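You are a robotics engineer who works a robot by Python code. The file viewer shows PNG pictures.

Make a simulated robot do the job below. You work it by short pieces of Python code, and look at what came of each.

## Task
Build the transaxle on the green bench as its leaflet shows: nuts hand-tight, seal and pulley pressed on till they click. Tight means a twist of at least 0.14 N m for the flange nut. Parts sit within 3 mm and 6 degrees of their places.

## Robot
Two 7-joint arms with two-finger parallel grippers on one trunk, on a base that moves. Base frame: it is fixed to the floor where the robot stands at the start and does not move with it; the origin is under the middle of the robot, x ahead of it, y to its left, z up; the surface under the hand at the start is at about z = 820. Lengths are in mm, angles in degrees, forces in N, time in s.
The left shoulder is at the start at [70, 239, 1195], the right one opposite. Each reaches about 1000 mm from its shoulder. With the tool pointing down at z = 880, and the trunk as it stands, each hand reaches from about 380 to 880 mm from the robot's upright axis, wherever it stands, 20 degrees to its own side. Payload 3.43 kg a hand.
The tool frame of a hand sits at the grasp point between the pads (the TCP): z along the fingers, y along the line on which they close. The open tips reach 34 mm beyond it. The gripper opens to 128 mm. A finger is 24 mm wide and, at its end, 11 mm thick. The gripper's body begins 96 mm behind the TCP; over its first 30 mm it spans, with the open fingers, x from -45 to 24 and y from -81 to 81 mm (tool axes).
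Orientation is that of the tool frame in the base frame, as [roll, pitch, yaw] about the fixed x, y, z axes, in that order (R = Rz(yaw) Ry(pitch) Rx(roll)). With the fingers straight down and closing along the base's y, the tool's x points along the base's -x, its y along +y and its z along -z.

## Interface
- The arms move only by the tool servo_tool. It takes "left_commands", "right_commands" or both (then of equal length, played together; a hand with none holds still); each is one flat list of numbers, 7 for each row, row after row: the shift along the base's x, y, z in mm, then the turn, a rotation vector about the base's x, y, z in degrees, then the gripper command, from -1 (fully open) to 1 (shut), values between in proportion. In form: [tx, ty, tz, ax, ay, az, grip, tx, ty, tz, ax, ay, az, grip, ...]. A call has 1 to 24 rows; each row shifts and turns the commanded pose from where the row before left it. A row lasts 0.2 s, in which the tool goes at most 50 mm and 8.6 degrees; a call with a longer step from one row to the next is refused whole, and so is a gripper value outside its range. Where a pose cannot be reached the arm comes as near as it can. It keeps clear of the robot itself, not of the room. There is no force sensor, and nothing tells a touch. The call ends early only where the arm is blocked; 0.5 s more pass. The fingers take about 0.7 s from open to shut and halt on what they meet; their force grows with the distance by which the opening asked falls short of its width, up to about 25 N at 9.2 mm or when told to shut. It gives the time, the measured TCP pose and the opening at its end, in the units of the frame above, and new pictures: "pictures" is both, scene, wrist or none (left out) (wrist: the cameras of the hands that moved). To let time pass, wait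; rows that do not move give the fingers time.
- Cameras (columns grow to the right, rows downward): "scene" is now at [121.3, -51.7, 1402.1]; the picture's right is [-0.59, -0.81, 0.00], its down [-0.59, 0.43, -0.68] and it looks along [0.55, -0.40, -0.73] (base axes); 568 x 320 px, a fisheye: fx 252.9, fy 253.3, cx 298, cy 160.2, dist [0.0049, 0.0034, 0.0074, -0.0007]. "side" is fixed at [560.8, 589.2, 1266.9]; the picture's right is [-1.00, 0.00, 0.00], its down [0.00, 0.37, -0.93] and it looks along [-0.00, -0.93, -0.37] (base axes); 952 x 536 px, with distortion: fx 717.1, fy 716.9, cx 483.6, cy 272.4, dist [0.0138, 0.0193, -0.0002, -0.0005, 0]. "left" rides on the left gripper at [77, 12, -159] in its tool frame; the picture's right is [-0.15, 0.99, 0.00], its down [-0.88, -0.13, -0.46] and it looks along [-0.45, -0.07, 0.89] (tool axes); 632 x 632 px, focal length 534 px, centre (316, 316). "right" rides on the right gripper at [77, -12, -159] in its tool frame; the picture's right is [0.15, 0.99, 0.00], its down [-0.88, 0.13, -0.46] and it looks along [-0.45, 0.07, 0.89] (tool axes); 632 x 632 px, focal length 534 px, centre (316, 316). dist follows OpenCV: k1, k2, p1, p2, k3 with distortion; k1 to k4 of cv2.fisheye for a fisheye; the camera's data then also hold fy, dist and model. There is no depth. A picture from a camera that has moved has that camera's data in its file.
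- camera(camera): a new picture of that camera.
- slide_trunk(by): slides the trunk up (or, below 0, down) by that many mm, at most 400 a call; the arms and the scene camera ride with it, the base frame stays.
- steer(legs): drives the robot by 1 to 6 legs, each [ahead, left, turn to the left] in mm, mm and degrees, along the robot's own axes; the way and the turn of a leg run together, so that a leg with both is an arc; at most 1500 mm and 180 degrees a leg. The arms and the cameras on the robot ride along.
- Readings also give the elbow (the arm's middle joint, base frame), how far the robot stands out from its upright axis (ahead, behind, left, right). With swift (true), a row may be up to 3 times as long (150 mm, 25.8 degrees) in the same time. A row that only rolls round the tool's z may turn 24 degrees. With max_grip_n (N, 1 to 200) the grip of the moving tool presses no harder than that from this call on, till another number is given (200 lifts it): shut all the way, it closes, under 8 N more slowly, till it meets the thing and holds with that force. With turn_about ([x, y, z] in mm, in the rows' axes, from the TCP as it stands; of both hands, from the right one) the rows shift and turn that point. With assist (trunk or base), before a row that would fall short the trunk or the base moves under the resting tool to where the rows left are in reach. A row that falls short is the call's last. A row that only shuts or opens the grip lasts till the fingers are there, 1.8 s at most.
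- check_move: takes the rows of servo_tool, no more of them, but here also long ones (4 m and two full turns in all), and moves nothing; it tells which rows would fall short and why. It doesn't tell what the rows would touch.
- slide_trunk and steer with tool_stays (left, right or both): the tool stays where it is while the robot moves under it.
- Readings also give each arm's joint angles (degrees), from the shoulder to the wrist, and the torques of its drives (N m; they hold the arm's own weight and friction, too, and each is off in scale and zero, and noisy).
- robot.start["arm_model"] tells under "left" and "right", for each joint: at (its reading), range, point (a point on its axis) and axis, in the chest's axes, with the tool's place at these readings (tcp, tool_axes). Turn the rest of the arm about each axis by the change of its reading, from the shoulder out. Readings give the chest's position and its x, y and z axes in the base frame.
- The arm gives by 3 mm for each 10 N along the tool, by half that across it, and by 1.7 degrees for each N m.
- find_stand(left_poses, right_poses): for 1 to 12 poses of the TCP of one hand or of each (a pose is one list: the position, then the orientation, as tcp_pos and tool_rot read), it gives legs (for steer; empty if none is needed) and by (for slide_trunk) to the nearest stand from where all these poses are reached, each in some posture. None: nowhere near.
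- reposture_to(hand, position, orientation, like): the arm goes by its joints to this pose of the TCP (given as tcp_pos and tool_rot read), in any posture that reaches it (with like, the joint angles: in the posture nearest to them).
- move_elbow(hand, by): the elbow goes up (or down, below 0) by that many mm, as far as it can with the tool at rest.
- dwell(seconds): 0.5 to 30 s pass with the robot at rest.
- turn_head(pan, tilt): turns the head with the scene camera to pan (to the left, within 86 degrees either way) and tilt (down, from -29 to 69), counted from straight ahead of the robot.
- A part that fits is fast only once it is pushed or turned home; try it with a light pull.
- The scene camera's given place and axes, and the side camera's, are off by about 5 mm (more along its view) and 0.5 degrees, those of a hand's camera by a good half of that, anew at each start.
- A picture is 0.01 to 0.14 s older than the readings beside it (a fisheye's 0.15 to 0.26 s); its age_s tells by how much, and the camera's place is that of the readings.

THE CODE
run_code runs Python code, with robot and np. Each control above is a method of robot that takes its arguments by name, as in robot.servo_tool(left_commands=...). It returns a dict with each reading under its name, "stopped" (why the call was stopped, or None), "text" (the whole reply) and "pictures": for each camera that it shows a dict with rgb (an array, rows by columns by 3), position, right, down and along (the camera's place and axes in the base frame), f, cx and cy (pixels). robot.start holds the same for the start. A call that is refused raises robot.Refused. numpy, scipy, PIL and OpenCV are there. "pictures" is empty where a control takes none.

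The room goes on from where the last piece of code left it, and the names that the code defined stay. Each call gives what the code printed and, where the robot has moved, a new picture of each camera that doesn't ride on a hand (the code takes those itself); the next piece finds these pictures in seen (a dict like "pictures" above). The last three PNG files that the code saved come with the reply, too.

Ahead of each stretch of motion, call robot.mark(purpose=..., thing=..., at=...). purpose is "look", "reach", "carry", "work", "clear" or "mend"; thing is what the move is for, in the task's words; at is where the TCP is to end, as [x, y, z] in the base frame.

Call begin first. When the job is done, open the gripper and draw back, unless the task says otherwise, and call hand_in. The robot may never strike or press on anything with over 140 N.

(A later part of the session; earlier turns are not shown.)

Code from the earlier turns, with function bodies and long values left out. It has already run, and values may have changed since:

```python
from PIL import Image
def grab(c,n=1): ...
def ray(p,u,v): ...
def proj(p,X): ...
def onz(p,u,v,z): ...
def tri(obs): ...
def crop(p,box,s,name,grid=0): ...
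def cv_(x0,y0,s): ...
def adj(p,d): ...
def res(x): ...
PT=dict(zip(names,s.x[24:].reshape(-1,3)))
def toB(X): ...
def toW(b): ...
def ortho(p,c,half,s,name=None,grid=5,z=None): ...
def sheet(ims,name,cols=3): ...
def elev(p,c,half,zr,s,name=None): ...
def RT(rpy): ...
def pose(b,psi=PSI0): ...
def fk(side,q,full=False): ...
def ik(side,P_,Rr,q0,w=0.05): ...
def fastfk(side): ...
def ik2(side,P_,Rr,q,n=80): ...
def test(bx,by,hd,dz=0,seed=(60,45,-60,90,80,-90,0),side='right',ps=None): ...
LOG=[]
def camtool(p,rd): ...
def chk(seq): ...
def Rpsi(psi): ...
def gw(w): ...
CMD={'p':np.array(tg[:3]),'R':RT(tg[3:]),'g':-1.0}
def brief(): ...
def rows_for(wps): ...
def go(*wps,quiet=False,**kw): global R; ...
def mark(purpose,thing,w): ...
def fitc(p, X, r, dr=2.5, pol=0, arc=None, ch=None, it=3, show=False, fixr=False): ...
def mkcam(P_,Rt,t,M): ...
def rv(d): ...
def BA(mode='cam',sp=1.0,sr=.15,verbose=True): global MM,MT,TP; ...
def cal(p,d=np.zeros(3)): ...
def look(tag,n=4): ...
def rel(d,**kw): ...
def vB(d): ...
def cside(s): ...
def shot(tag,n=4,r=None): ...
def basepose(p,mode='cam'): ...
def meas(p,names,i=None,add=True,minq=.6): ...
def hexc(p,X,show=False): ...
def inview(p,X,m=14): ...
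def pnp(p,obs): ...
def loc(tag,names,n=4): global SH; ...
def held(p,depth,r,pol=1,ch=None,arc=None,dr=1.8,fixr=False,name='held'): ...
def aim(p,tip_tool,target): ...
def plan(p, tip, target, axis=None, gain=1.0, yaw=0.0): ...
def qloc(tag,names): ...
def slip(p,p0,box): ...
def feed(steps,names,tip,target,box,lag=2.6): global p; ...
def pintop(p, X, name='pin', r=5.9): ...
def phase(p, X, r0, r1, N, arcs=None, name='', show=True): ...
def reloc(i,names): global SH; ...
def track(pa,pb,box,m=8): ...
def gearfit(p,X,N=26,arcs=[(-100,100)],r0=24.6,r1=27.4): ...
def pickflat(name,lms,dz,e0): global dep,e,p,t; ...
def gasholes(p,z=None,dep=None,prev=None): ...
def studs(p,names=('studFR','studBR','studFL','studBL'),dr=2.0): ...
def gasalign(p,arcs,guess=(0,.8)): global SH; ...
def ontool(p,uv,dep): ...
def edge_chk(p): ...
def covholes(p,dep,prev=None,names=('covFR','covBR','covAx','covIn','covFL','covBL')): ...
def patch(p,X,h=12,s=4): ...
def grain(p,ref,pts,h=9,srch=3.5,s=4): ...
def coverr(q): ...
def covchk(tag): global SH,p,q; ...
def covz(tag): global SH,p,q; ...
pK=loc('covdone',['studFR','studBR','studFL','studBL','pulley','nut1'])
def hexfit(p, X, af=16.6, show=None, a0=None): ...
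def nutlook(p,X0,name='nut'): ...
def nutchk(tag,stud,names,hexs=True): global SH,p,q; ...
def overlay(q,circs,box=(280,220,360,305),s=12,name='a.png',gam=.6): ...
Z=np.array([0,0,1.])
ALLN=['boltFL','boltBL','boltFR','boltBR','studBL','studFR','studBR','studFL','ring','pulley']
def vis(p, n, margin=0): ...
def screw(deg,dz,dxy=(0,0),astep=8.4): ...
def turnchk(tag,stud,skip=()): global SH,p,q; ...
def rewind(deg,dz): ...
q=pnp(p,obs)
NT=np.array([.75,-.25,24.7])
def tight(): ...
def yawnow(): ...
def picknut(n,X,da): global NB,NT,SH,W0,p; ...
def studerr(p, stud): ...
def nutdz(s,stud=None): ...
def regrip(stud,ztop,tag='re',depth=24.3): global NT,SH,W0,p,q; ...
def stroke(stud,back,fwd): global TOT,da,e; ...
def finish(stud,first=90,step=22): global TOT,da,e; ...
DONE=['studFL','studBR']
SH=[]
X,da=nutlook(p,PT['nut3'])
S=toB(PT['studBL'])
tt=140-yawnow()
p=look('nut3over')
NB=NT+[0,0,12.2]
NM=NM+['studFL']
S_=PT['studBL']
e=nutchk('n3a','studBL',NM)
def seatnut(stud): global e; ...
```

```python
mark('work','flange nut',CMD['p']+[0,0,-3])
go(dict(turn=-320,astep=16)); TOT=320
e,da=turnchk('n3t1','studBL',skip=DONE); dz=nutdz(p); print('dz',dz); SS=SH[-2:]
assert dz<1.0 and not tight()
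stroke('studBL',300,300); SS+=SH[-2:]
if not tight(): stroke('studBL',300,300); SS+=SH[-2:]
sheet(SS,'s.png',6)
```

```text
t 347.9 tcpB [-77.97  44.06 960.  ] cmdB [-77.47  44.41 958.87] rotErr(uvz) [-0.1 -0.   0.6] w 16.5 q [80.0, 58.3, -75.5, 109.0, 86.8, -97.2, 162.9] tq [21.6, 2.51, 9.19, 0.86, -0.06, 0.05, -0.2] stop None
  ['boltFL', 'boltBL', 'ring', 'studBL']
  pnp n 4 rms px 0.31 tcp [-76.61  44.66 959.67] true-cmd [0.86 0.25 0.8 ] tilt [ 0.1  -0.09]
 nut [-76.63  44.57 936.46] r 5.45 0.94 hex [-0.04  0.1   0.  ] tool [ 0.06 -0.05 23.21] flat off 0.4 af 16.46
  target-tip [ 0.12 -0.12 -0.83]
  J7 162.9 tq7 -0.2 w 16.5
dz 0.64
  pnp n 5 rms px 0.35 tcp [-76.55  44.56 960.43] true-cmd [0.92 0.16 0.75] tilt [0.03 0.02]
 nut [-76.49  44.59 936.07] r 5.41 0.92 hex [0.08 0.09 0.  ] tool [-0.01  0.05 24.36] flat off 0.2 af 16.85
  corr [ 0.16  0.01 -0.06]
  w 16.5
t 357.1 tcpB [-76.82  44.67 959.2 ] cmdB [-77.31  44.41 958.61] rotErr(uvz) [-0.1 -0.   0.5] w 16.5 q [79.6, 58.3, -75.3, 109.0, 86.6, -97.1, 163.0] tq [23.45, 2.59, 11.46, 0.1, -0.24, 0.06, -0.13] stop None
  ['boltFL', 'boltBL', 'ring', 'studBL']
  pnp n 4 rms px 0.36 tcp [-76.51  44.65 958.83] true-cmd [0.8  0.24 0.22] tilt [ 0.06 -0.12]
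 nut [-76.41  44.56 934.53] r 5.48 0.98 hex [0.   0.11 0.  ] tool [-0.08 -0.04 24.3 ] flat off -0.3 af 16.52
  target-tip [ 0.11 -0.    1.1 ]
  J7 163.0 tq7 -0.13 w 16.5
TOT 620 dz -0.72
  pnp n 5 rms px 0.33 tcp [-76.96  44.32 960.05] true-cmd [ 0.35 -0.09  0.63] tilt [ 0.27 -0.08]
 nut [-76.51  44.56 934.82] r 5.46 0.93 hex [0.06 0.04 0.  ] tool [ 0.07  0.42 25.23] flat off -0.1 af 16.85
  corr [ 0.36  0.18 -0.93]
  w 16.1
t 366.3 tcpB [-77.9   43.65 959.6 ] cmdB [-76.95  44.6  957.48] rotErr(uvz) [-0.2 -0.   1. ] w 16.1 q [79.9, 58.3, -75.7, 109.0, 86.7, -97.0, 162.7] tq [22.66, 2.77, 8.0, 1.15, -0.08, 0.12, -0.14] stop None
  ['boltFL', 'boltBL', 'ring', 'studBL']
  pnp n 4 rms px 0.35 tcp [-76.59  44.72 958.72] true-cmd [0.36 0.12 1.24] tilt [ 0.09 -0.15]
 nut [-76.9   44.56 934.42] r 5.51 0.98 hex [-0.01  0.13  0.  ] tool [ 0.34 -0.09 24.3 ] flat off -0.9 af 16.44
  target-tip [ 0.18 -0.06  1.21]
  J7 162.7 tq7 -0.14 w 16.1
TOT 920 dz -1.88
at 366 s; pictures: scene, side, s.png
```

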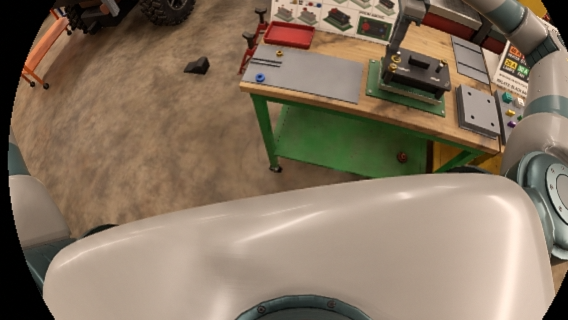

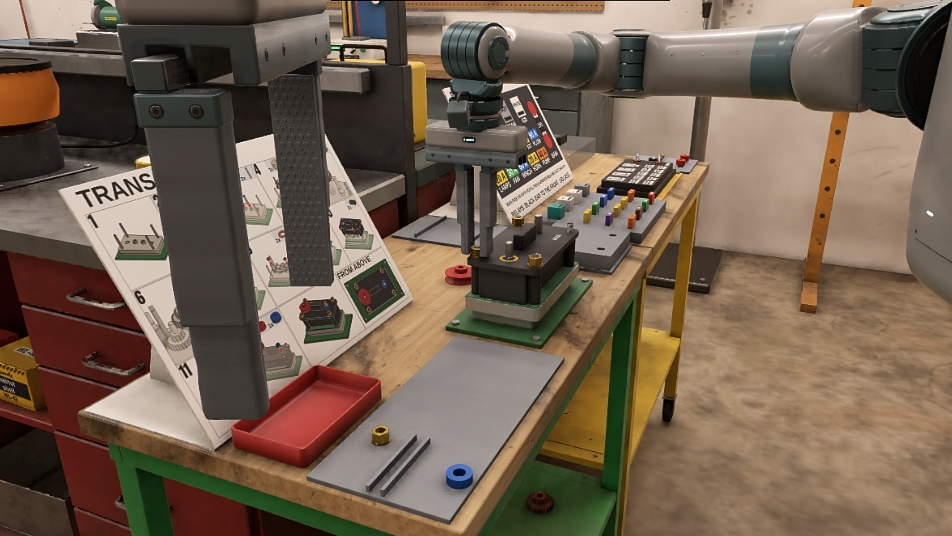

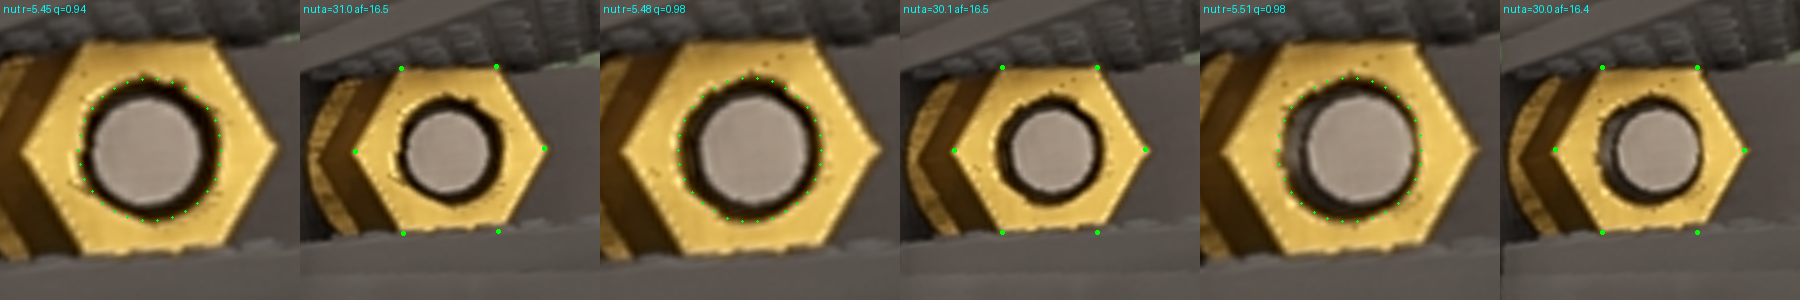

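```python
finish('studBL',first=164,step=23)
```

```text
pnp n 2 rms px 0.43 tcp [-76.63  44.34 958.02] true-cmd [ 0.32 -0.26  0.53] tilt [ 0.22 -0.3 ]
 nut [-76.45  44.6  933.57] r 5.54 0.83 hex [ 0.25 -0.21  0.  ] tool [ 0.38 -0.12 24.45] flat off -2.5 af 16.58
  corr [ 0.12  0.16 -0.15]
  w 16.2
t 373.8 tcpB [-76.63  43.99 959.1 ] cmdB [-76.84  44.76 956.83] rotErr(uvz) [-0.14  0.25  0.72] w 16.2 q [80.1, 58.5, -76.0, 109.1, 86.9, -96.6, 89.2] tq [22.31, 3.33, 9.41, 0.57, -0.63, -0.18, 0.04] stop None
  ['ring', 'pulley', 'studBL']
  pnp n 3 rms px 0.13 tcp [-76.61  44.58 957.79] true-cmd [ 0.22 -0.18  0.96] tilt [-0.22 -0.02]
 nut [-76.55  44.44 933.49] r 5.49 0.98 hex [-0.2  -0.17  0.  ] tool [ 0.08 -0.18 24.3 ] flat off 1.0 af 16.1
  target-tip [0.04 0.11 2.14]
  J7 89.2 tq7 0.04 w 16.2
TOT 1084 dz -2.26
t 375.0 tcpB [-76.46  44.61 959.2 ] cmdB [-76.84  44.76 956.83] rotErr(uvz) [-0.    0.    1.22] w 17.3 q [79.5, 58.3, -75.7, 109.1, 86.3, -96.7, 111.9] tq [22.66, 2.7, 9.27, 0.91, 0.06, -0.07, 0.12] stop None
  ['boltBL', 'ring', 'studBL']
  pnp n 3 rms px 0.18 tcp [-76.16  45.18 957.6 ] true-cmd [0.67 0.42 0.76] tilt [0.06 0.07]
 nut [-76.54  44.41 933.3 ] r 5.52 0.94 hex [-0.04 -0.12  0.  ] tool [ 0.88 -0.18 24.3 ] flat off 11.0 af 16.49
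  target-tip [-0.43 -0.51  2.34]
  J7 111.9 tq7 0.12 w 17.3
TOT 1107 dz -2.35
at 375 s; pictures: scene, side, s.png
```

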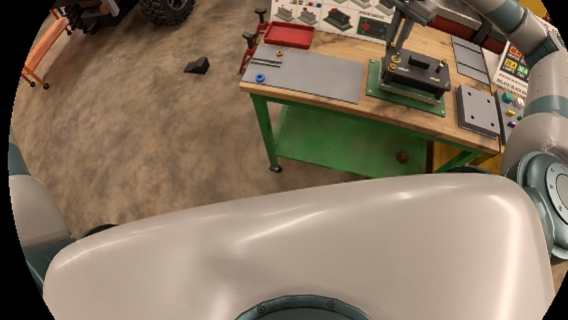

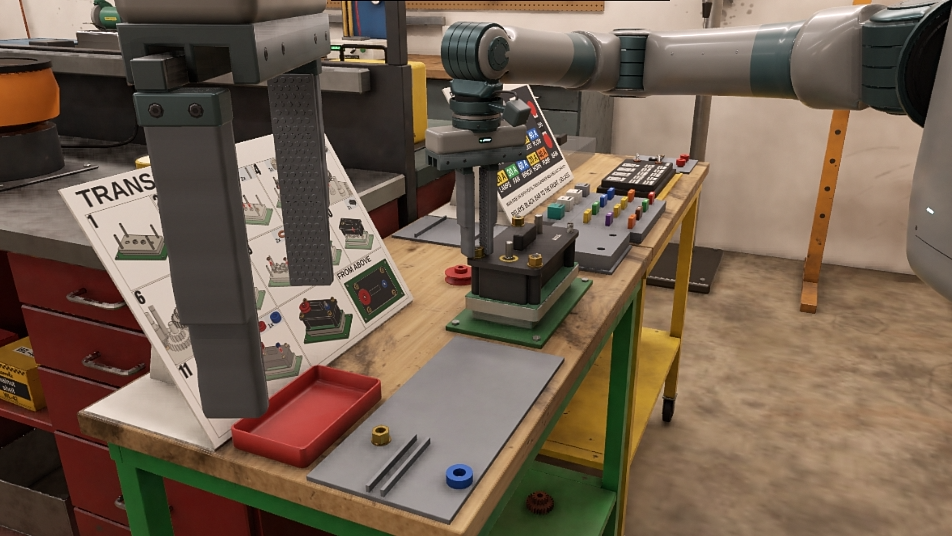

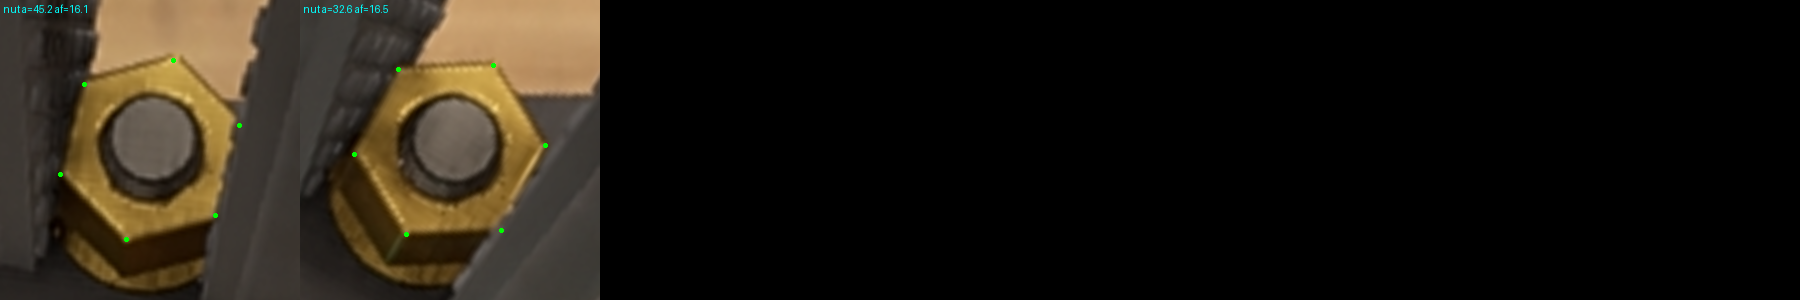

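```python
DONE=['studFL','studBR','studBL']
YAW=yawnow(); print(YAW, toB([657,267,1143]))
N=toB(PT['nut4'])
mark('clear','flange nut',CMD['p']+[0,0,45])
go(rel([0,0,1.5],g=gw(32),n=1),rel([0,0,2],n=1),rel([-3,-1,45],n=2))
p=look('n3done'); crop(p,(250,170,400,320),7,'a.png',0)
mark('reach','flange nut',toW([N[0],N[1],863]))
tt=88.3-YAW-.5
go(dict(p=toW([-250,22,998]),turn=tt*.55),dict(p=toW([N[0]+8,N[1]+1,945]),turn=tt*.38),dict(p=toW([N[0]-.8,N[1]-.3,895]),turn=tt*.07,step=25))
p=look('nut4hov'); SH=[]
X,da=nutlook(p,PT['nut4'])
Image.fromarray(p['rgb'].astype(np.uint8)).save('b.png')
```

```text
-129.52296652946546 [-682.55 -120.38 1143.  ]
t 376.2 tcpB [ -80.72   43.62 1004.6 ] cmdB [ -79.84   43.76 1001.83] rotErr(uvz) [-0.   -0.    0.62] w 32.2 q [83.2, 57.6, -73.5, 108.8, 89.8, -101.3, 113.3] tq [22.64, 0.89, 8.9, 0.55, 0.07, 0.15, -0.18] stop None
t 383.8 tcpB [-395.4    10.89  895.4 ] cmdB [-395.4    13.59  895.  ] rotErr(uvz) [ 0.1 -0.1  0.7] w 32.2 q [80.7, 17.7, -84.6, 82.9, 80.5, -91.3, -90.2] tq [30.0, -0.88, 9.07, 1.71, 0.09, 0.22, -0.17] stop None
 nut [-394.82   14.88  839.26] r 5.4 0.82 hex [0.24 0.03 0.  ] tool [ 2.94  0.31 55.99] flat off -2.0 af 16.56
at 384 s; pictures: scene, side, a.png, b.png
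```

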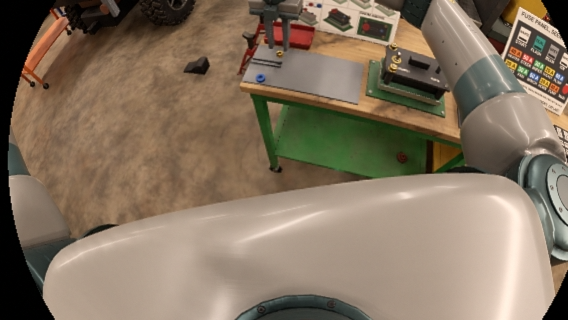

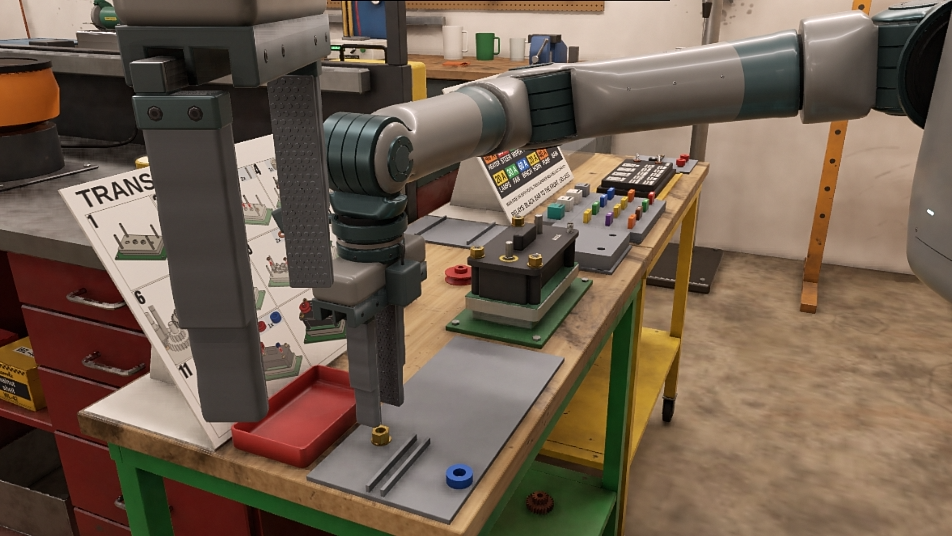

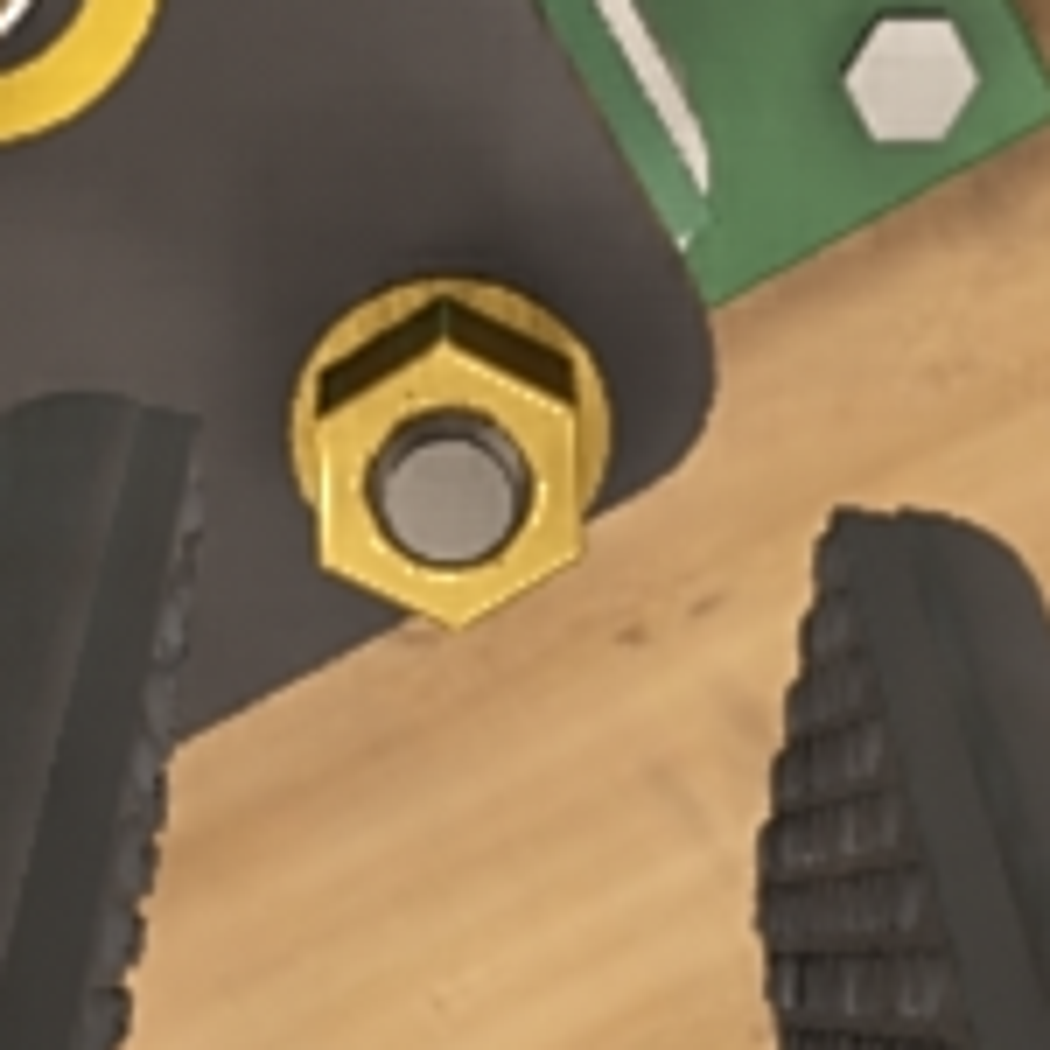

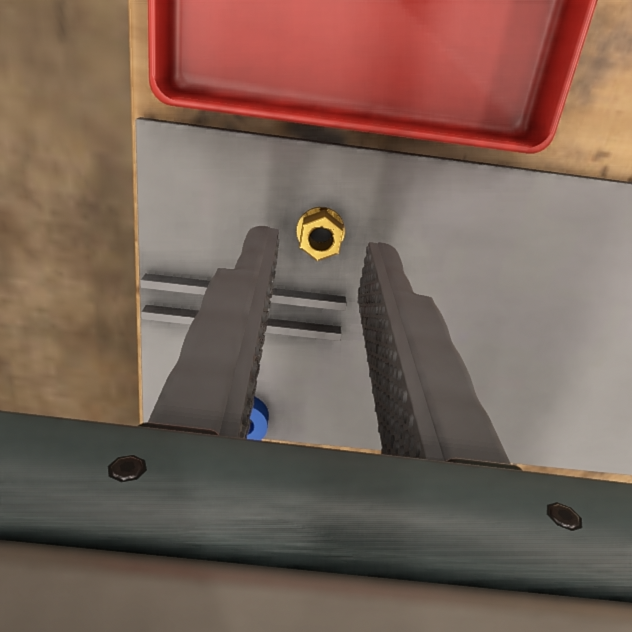

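```python
picknut('nut4',X,da)
S=toB(PT['studFR'])
mark('carry','flange nut',toW([S[0],S[1],960]))
tt=140-yawnow()
go(rel([0,0,15],n=1),dict(p=toW([-350,5,970]),turn=tt*.15,step=45),dict(p=toW([-180,-20,1006]),turn=tt*.35,step=45),dict(p=toW([S[0]-20,S[1]+2,1003]),turn=tt*.45,step=45),dict(p=toW([S[0]-3,S[1],988]),turn=tt*.05,n=1),dict(p=toW([S[0]-1.0,S[1]-.2,978]),n=3))
p=look('nut4over'); NM=[k for k in ALLN if k not in ['studFR'] and vis(p,k)]
e=nutchk('nut4over','studFR',NM)
sheet(SH,'s.png',7)
Image.fromarray(p['rgb'].astype(np.uint8)).resize((1264,1264),Image.LANCZOS).save('a.png')
```

```text
t 385.0 tcpB [-395.28   15.85  863.8 ] cmdB [-394.98   15.99  862.82] rotErr(uvz) [-0.12 -0.29  0.74] w 28.6 q [78.3, 17.3, -85.3, 80.9, 78.6, -89.4, -89.7] tq [30.0, -0.92, 8.57, 1.57, -0.16, 0.37, -0.26] stop None
 nut [-394.34   14.86  839.26] r 5.36 0.79 hex [0.29 0.08 0.  ] tool [-0.79 -0.08 24.18] flat off -0.3 af 16.58
t 386.8 tcpB [-394.54   13.67  863.4 ] cmdB [-395.     15.4   862.44] rotErr(uvz) [-0.19  0.11  0.74] w 16.1 q [78.1, 17.6, -85.2, 81.2, 78.6, -89.2, -89.6] tq [28.6, -1.73, 8.56, 1.92, 0.07, 0.45, -0.26] stop None
 nut [-394.1    13.97  839.26] r 5.5 0.77 hex [ 0.26 -0.03  0.  ] tool [-0.22 -0.08 24.3 ] flat off 0.7 af 16.36
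t 391.6 tcpB [ 78.56 -42.86 979.6 ] cmdB [ 77.89 -42.81 978.  ] rotErr(uvz) [-0.2  -0.09  0.6 ] w 16.1 q [80.6, 83.8, -76.3, 126.2, 91.7, -94.1, -164.7] tq [13.1, 2.51, 8.23, 0.18, 0.08, 0.18, -0.17] stop None
  ['studBR']
  pnp n 1 rms px 0.02 tcp [ 79.68 -43.05 978.6 ] true-cmd [ 1.78 -0.24  0.6 ] tilt [ 0.14 -0.23]
 nut [ 79.83 -43.29 954.3 ] r 5.55 0.83 hex [-0.02  0.17  0.  ] tool [-0.16 -0.04 24.3 ] flat off 2.0 af 16.33
  target-tip [-0.99  0.8  -6.46]
at 392 s; pictures: scene, side, a.png
```

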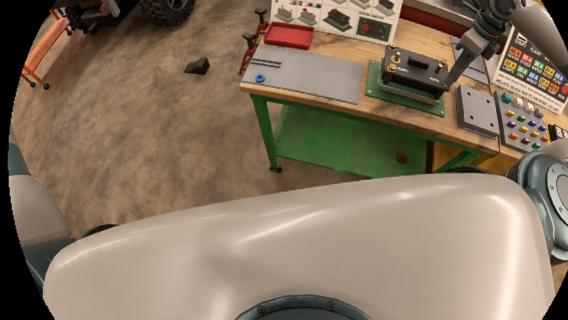

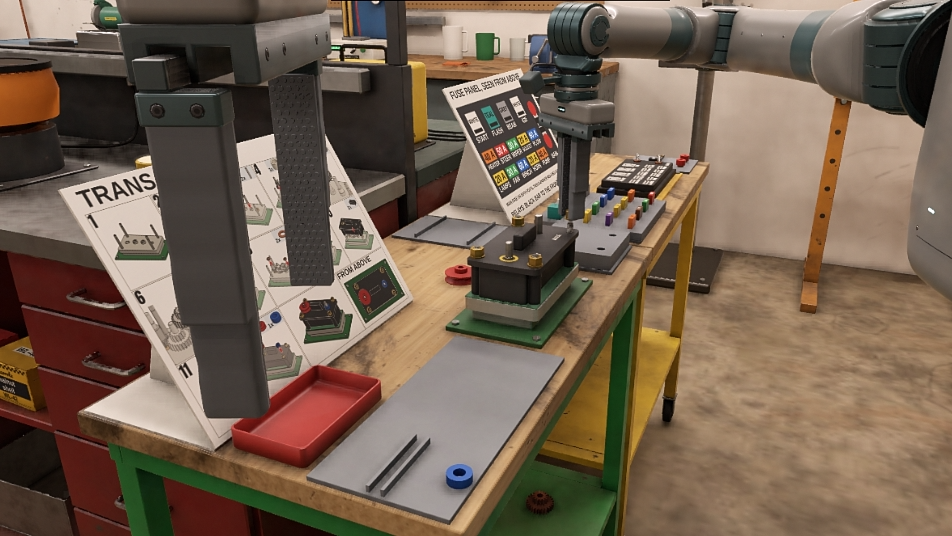

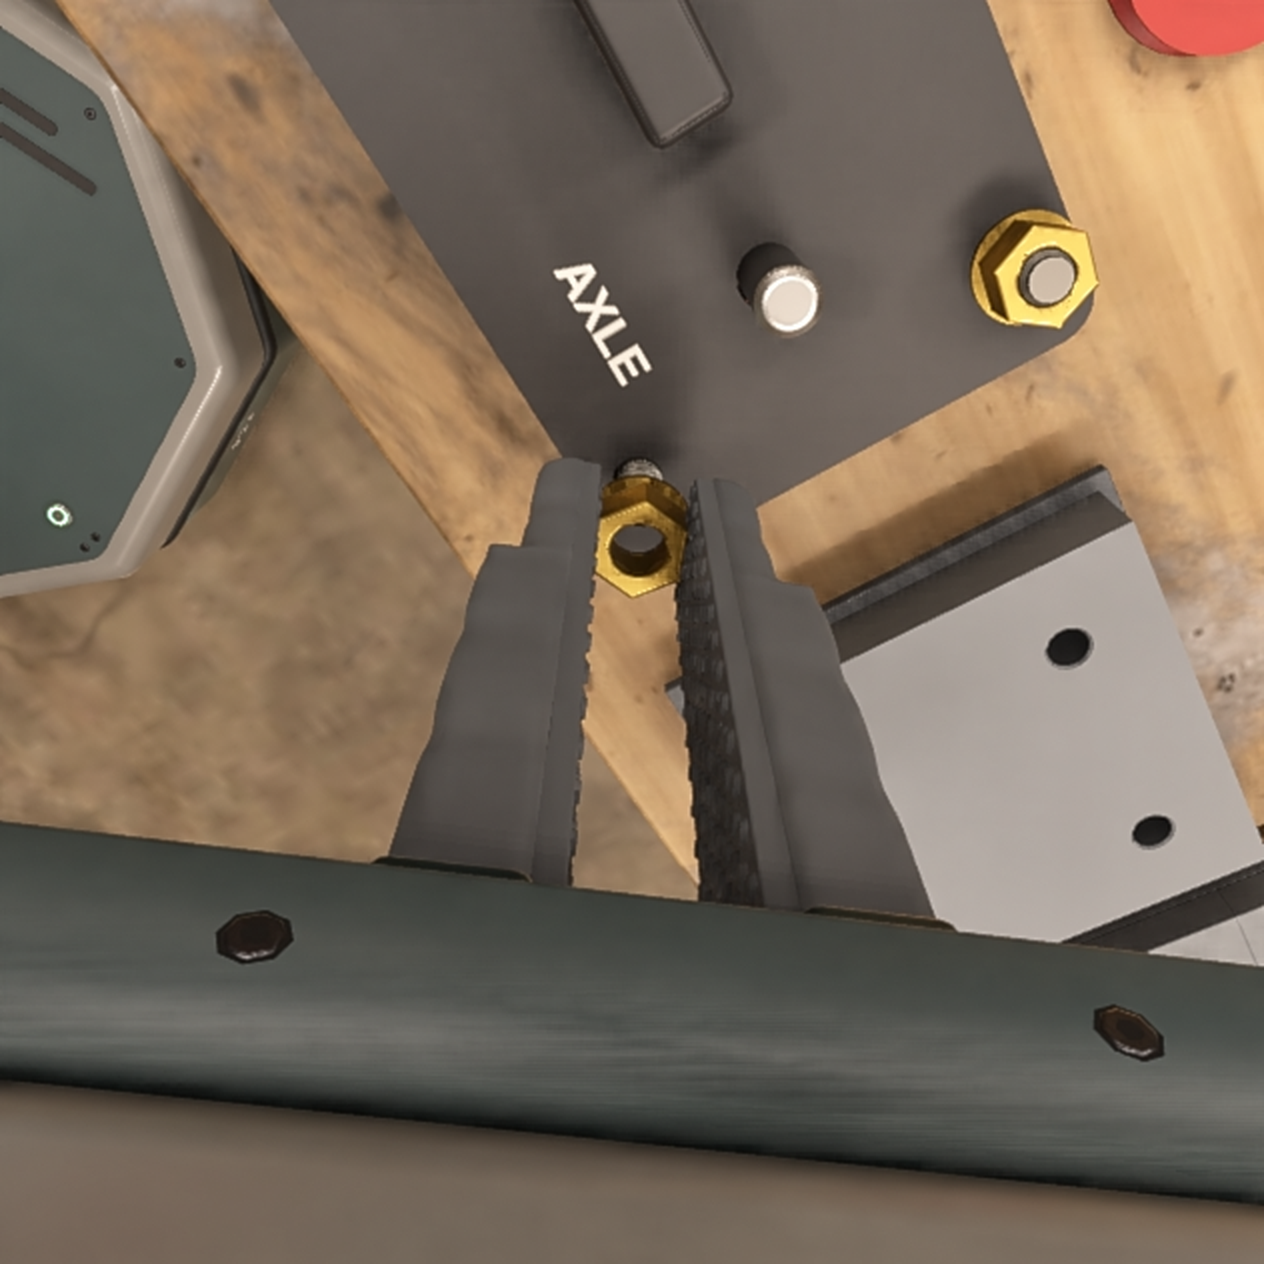

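```python
SH=[]
Xa,ra,qa=fitc(pK,toW([55.8,.7,948.7]),4.55,1.2,-1,show='ax pK'); print(toB(Xa),ra,qa)
Xb,rb,qb=fitc(q,toW([55.8,.7,948.7]),4.55,1.2,-1,show='ax now'); print(toB(Xb),rb,qb); S0=SH
PT['axT']=Xa; NM=['studBR','axT']; S_=PT['studFR']; NT[:2]=[-.15,-.08]; NB=NT+[0,0,12.2]
go(rel([-0.4,0.4,-4.3],n=2)); e=nutchk('n4a','studFR',NM)
overlay(q,[(S_,3.95,'red'),(S_-15*Z,5.35,'cyan'),(q['tcp']+q['Rt']@NB,5.35,'lime'),(q['tcp']+q['Rt']@NT,5.4,'white')],name='a.png')
sheet(S0+SH,'s.png',6)
```

```text
[ 55.72   0.8  948.7 ] 4.715450017043646 (0.09189472973230384, 0.7666666666666667)
[ 55.95   1.   948.7 ] 4.672600776315259 (0.05187868924791861, 0.9888888888888889)
t 392.4 tcpB [ 78.63 -42.51 974.6 ] cmdB [ 77.49 -42.41 973.7 ] rotErr(uvz) [-0.35 -0.1   0.6 ] w 16.1 q [80.2, 83.7, -76.5, 126.2, 91.3, -93.6, -164.6] tq [12.49, 1.97, 8.14, 0.76, -0.16, 0.28, -0.17] stop None
  ['studBR', 'axT']
  pnp n 2 rms px 0.38 tcp [ 78.79 -43.06 974.33] true-cmd [ 1.29 -0.65  0.63] tilt [ 0.15 -0.36]
 nut [ 78.99 -43.37 950.03] r 5.53 0.83 hex [-0.04  0.15  0.  ] tool [-0.2  -0.03 24.3 ] flat off 1.5 af 16.35
  target-tip [-0.06  0.84 -2.19]
at 392 s; pictures: scene, side, a.png, s.png
```

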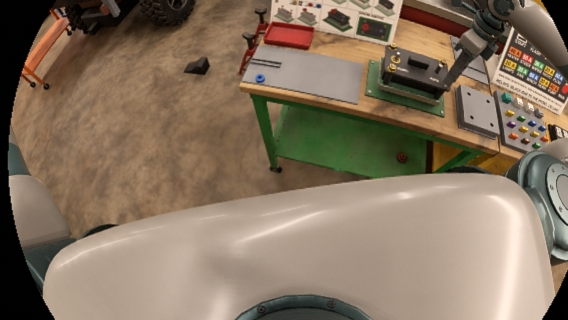

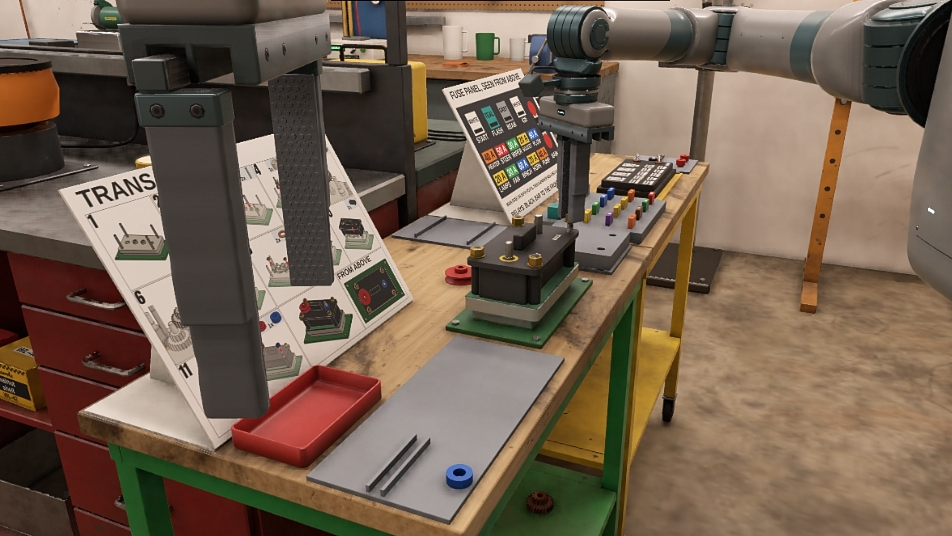

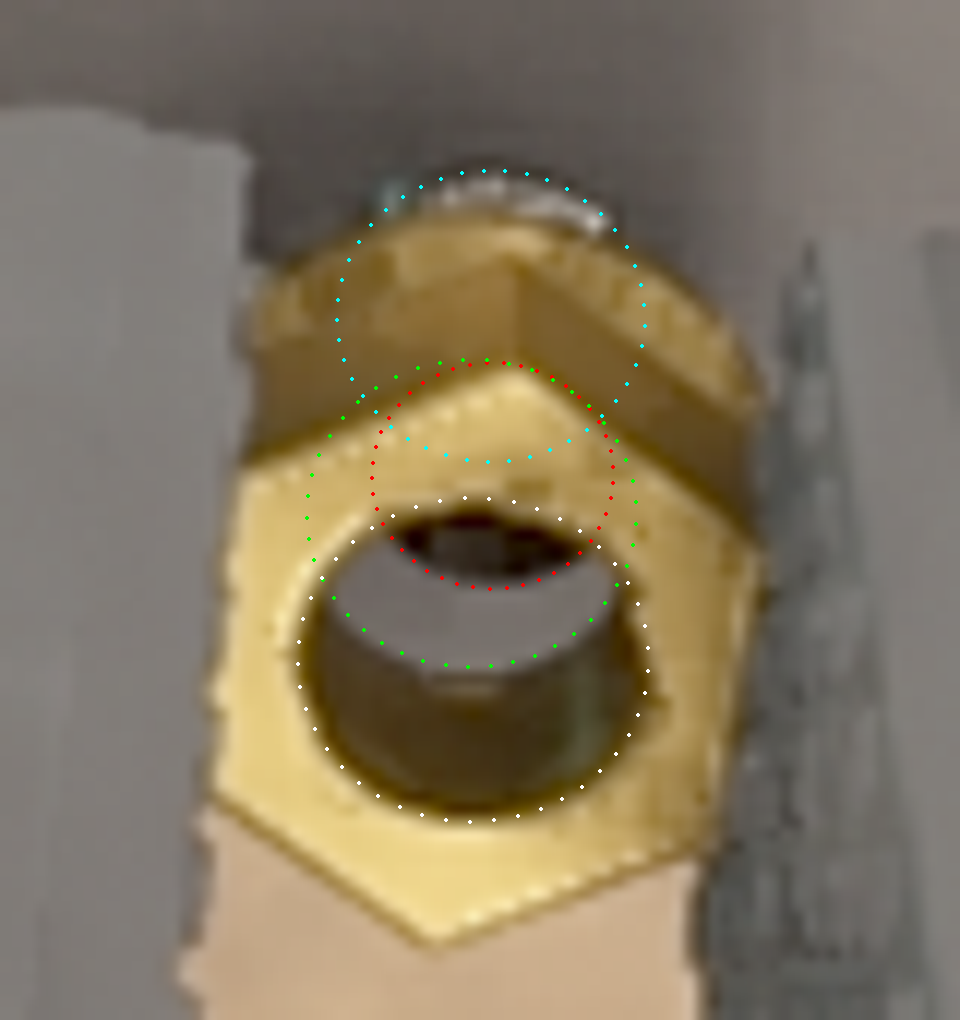

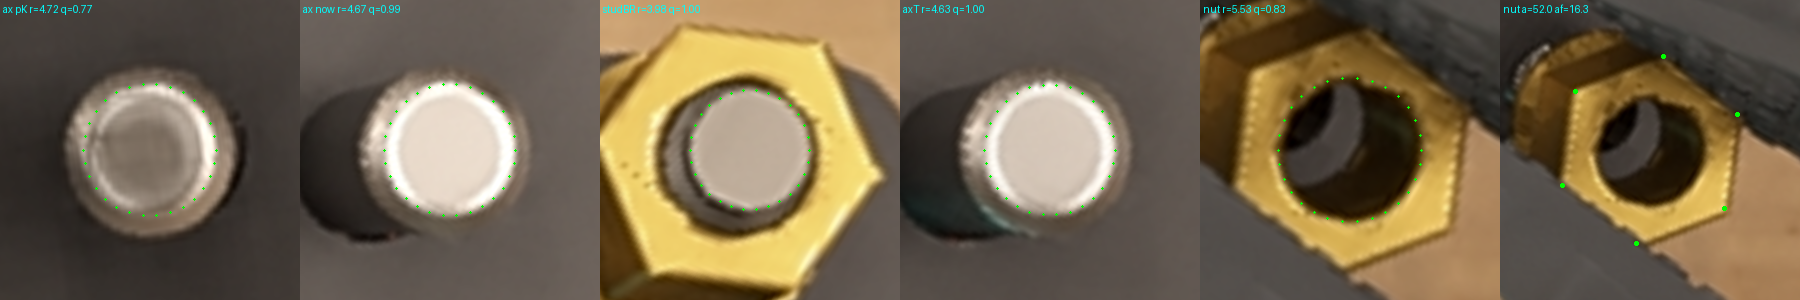

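```python
e=e+np.array([-.15,.3,0]); seatnut('studFR')
dz=nutdz(p)
if 1.3<dz<2.3 and q['tcp'][2]-CMD['p'][2]>1.1:
    mark('work','flange nut',CMD['p']+[0,0,-3])
    go(dict(turn=-327,astep=16)); TOT=327
    e,da=turnchk('n4t1','studFR'); dz=nutdz(p); print('dz',dz); sheet(SH,'s.png',6)
```

```text
t 393.6 tcpB [ 78.21 -42.8  967.6 ] cmdB [ 77.37 -41.73 966.51] rotErr(uvz) [-0.2  -0.09  0.6 ] w 16.1 q [79.3, 83.7, -77.0, 126.2, 90.5, -92.6, -164.6] tq [12.95, 2.55, 7.46, 0.89, -0.06, 0.37, -0.17] stop None
  ['studBR', 'axT']
  pnp n 2 rms px 0.24 tcp [ 78.23 -42.56 967.07] true-cmd [ 0.86 -0.83  0.56] tilt [ 0.14 -0.21]
 nut [ 78.36 -42.76 942.77] r 5.55 0.86 hex [0.02 0.11 0.  ] tool [-0.13 -0.04 24.3 ] flat off 1.5 af 16.35
  target-tip [0.51 0.24 5.07]
t 394.5 tcpB [ 78.78 -42.11 962.6 ] cmdB [ 77.67 -41.58 959.87] rotErr(uvz) [-0.27 -0.17  0.5 ] w 16.1 q [78.7, 83.6, -77.2, 126.0, 89.8, -92.1, -164.6] tq [11.14, 2.78, 5.82, 0.79, 0.4, 0.87, -0.25] stop None
  ['studBR', 'axT']
  pnp n 2 rms px 0.3 tcp [ 78.52 -42.14 962.11] true-cmd [ 0.84 -0.56  2.24] tilt [ 0.24 -0.28]
 nut [ 78.74 -42.37 937.81] r 5.51 0.9 hex [0.04 0.14 0.  ] tool [-0.16 -0.01 24.3 ] flat off 1.3 af 16.43
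  target-tip [ 0.16 -0.14 10.02]
  stud-axis [ 0.21 -0.2   0.  ] 1.0 depth 2.1632028888990362
dz 1.46
t 399.3 tcpB [ 77.84 -42.2  961.3 ] cmdB [ 77.67 -41.58 959.87] rotErr(uvz) [-0.19  0.12  0.9 ] w 16.1 q [75.3, 83.6, -73.7, 126.1, 89.7, -92.2, 162.1] tq [12.02, 3.54, 8.4, 0.47, 0.16, 0.58, -0.13] stop None
  ['studBR', 'studFR']
  pnp n 2 rms px 0.27 tcp [ 78.64 -42.27 960.77] true-cmd [ 0.96 -0.69  0.89] tilt [-0.02 -0.19]
 nut [ 78.84 -42.39 936.47] r 5.53 0.87 hex [0.05 0.08 0.  ] tool [-0.22 -0.02 24.3 ] flat off 1.0 af 16.42
  target-tip [ 0.13 -0.17 -0.83]
  J7 162.1 tq7 -0.13 w 16.1
dz 0.34
at 399 s; pictures: scene, side, b.png, s.png
```

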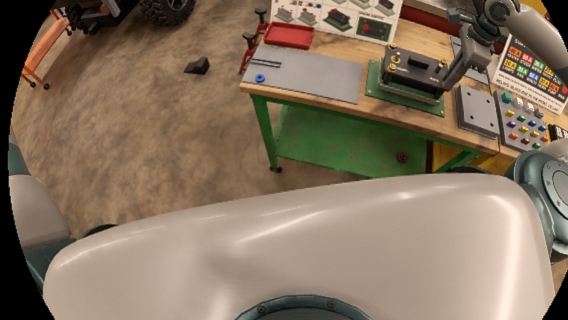

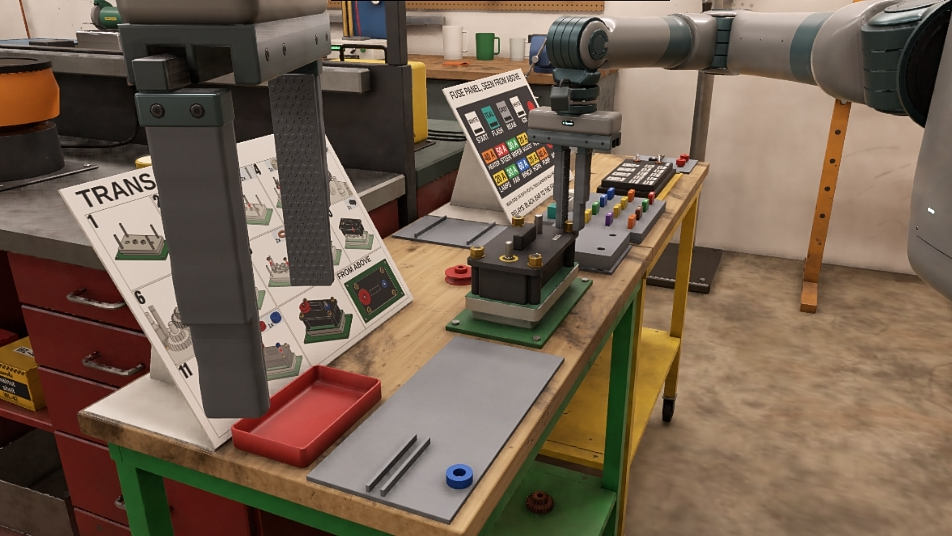

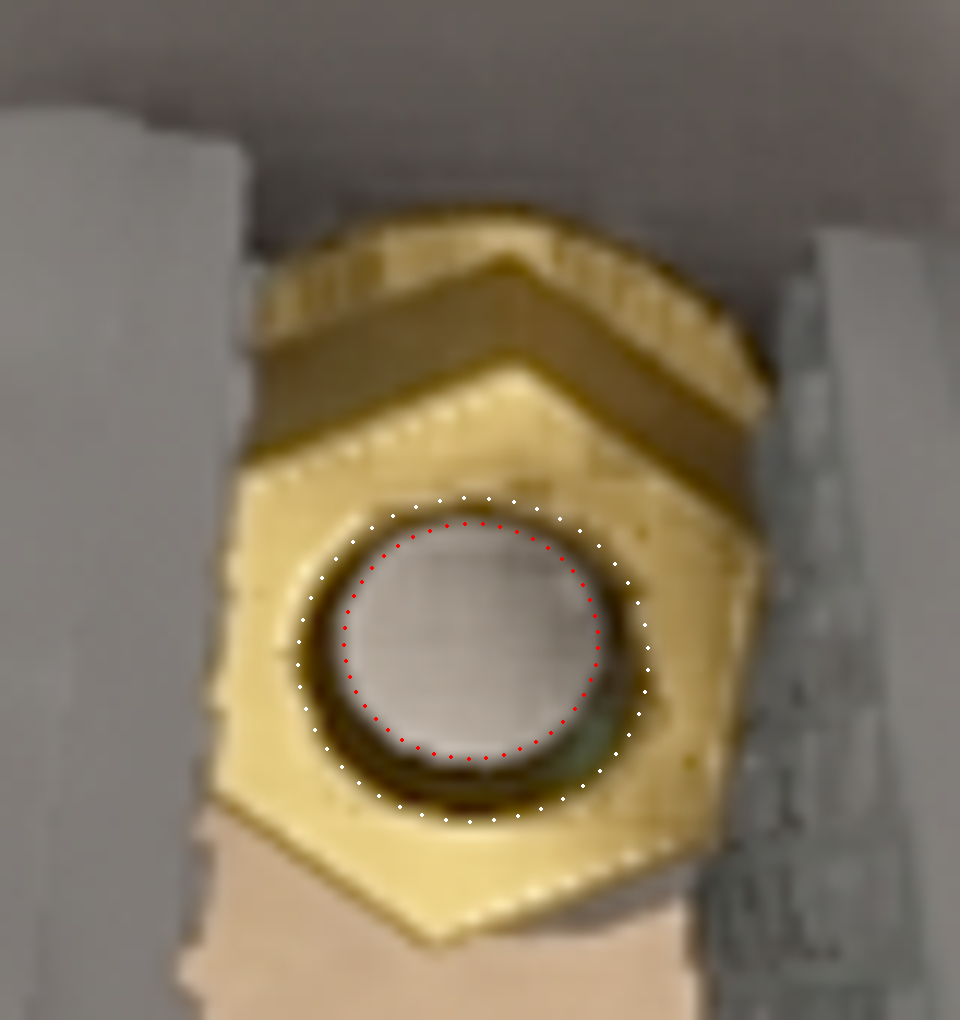

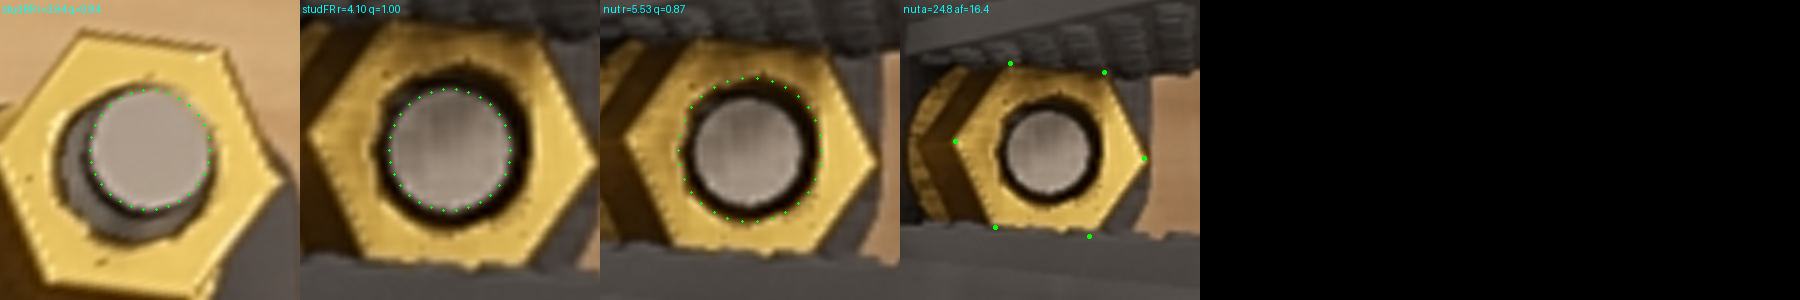

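```python
DONE=[]
stroke('studFR',300,300)
assert not tight()
stroke('studFR',300,300)
assert not tight()
finish('studFR',first=158,step=23)
```

```text
pnp n 2 rms px 0.09 tcp [ 77.36 -42.07 961.01] true-cmd [-0.31 -0.49  0.34] tilt [0.22 0.01]
 nut [ 78.94 -42.55 936.04] r 5.39 0.83 hex [-0.    0.35  0.  ] tool [-1.05  1.16 24.98] flat off 1.3 af 16.61
  corr [ 1.17 -0.36 -0.67]
  w 16.4
t 408.2 tcpB [ 77.83 -42.42 960.8 ] cmdB [ 78.84 -41.95 959.  ] rotErr(uvz) [-0.08  0.21  0.5 ] w 16.4 q [76.7, 83.9, -75.3, 126.0, 89.8, -91.7, 162.3] tq [11.19, 4.66, 8.59, -0.49, -0.23, -0.52, -0.26] stop None
  ['studBR', 'studFR']
  pnp n 2 rms px 0.2 tcp [ 78.36 -42.32 960.01] true-cmd [-0.48 -0.38  1.  ] tilt [-0.11 -0.12]
 nut [ 78.59 -42.48 935.71] r 5.51 0.87 hex [0.05 0.13 0.  ] tool [-0.29 -0.07 24.3 ] flat off 0.7 af 16.42
  target-tip [ 0.8  -0.11 -0.07]
  J7 162.3 tq7 -0.26 w 16.4
TOT 627 dz -0.99
  pnp n 2 rms px 0.28 tcp [ 79.55 -42.95 960.53] true-cmd [ 0.71 -1.    0.73] tilt [ 0.  -0.1]
 nut [ 78.9  -42.3  934.79] r 5.52 0.86 hex [0.18 0.15 0.  ] tool [ 0.89 -0.31 25.74] flat off -0.3 af 16.58
  corr [-0.33  0.46 -1.44]
  w 16.1
t 417.3 tcpB [ 78.73 -42.24 959.3 ] cmdB [ 78.51 -41.49 957.36] rotErr(uvz) [-0.02 -0.2   0.5 ] w 16.1 q [71.7, 83.6, -70.4, 126.2, 89.0, -92.4, 162.5] tq [12.52, 3.94, 7.15, 0.46, -0.02, 0.76, -0.26] stop None
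  ['studBR', 'studFR']
  pnp n 2 rms px 0.24 tcp [ 79.44 -42.48 958.91] true-cmd [ 0.93 -0.99  1.55] tilt [ 0.23 -0.02]
 nut [ 78.59 -42.43 934.61] r 5.55 0.87 hex [0.01 0.07 0.  ] tool [ 0.95 -0.06 24.3 ] flat off -0.2 af 16.37
  target-tip [-0.43 -0.    1.03]
  J7 162.5 tq7 -0.26 w 16.1
TOT 927 dz -2.04
  pnp n 3 rms px 0.23 tcp [ 78.19 -42.86 957.89] true-cmd [-0.32 -1.37  0.53] tilt [-0.04 -0.41]
 nut [ 79.05 -42.48 933.54] r 5.53 0.82 hex [0.06 0.15 0.  ] tool [ 0.97  0.39 24.35] flat off -1.3 af 16.43
  corr [ 0.66  0.27 -0.05]
  w 16.3
t 424.9 tcpB [ 77.37 -43.38 958.3 ] cmdB [ 79.17 -41.22 956.81] rotErr(uvz) [ 0.1  -0.03  0.9 ] w 16.3 q [70.5, 83.6, -69.5, 126.4, 88.8, -92.0, 80.1] tq [13.78, 6.08, 9.63, 0.77, -0.11, 0.68, 0.04] stop None
  ['boltFR', 'studFR']
  pnp n 2 rms px 0.08 tcp [ 78.74 -42.57 957.25] true-cmd [-0.43 -1.35  0.44] tilt [0.02 0.14]
 nut [ 78.79 -42.42 932.95] r 5.51 0.99 hex [-0.12 -0.05  0.  ] tool [-0.1  -0.02 24.3 ] flat off -0.2 af 16.44
  target-tip [0.05 0.13 2.69]
  J7 80.1 tq7 0.04 w 16.3
TOT 1085 dz -2.28
t 426.1 tcpB [ 77.29 -43.2  958.3 ] cmdB [ 79.17 -41.22 956.81] rotErr(uvz) [-0.3  0.1  1.5] w 17.4 q [69.7, 83.5, -68.6, 126.1, 88.9, -92.3, 102.4] tq [12.73, 5.2, 8.17, -0.23, -0.03, 0.64, 0.17] stop None
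  ['boltFR', 'pulley', 'studFR']
  pnp n 3 rms px 0.06 tcp [ 78.87 -42.27 957.15] true-cmd [-0.3  -1.06  0.34] tilt [-0.04 -0.2 ]
 nut [ 78.93 -42.36 932.85] r 5.53 0.93 hex [-0.07 -0.01  0.  ] tool [-0.04 -0.06 24.3 ] flat off 8.8 af 16.66
  target-tip [ 0.04 -0.    2.79]
  J7 102.4 tq7 0.17 w 17.4
TOT 1108 dz -2.28
at 426 s; pictures: scene, side, s.png
```

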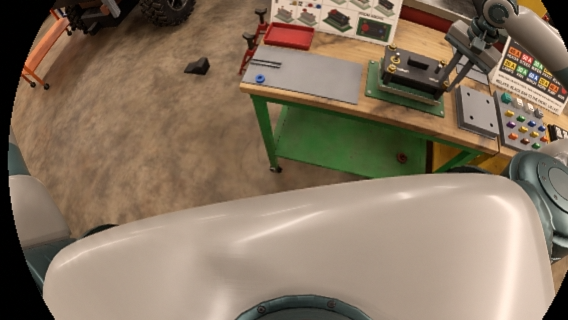

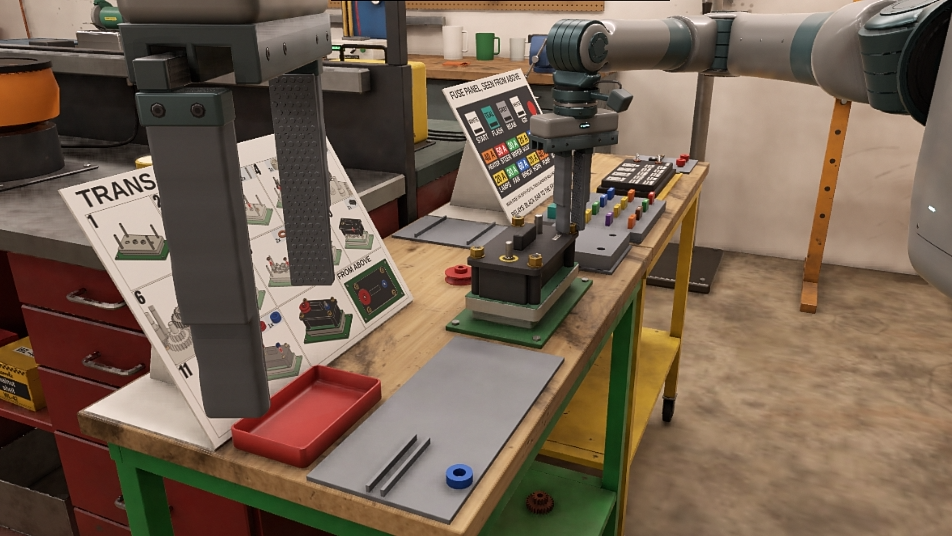

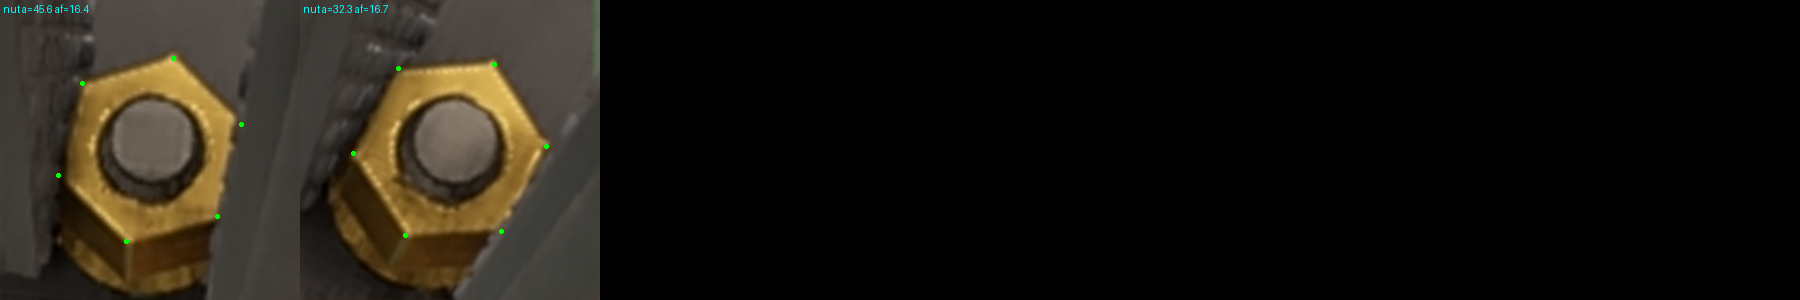

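```python
print([ (i,s['tag']) for i,s in enumerate(LOG[:16])])
cs=cside(grab('side',8)); crop(cs,(220,255,410,400),7,'a.png',0)
elev(cs,PT['pulley'],34,(808,854),14,'b.png'); elev(cs,PT['seal'],20,(815,847),22,'c.png')
```

```text
[(0, 'start'), (1, 'overH'), (2, 'preBushR'), (3, 'atBushR'), (4, 'preBushR2'), (5, 'gripBushR'), (6, 'overH4'), (7, 'hovH4'), (8, 'inH4'), (9, 'seatH4'), (10, 'seatH4b'), (11, 'aboveH4'), (12, 'preBushL'), (13, 'atBushL'), (14, 'gripBushL'), (15, 'overH1')]
at 426 s; pictures: a.png, b.png, c.png
```

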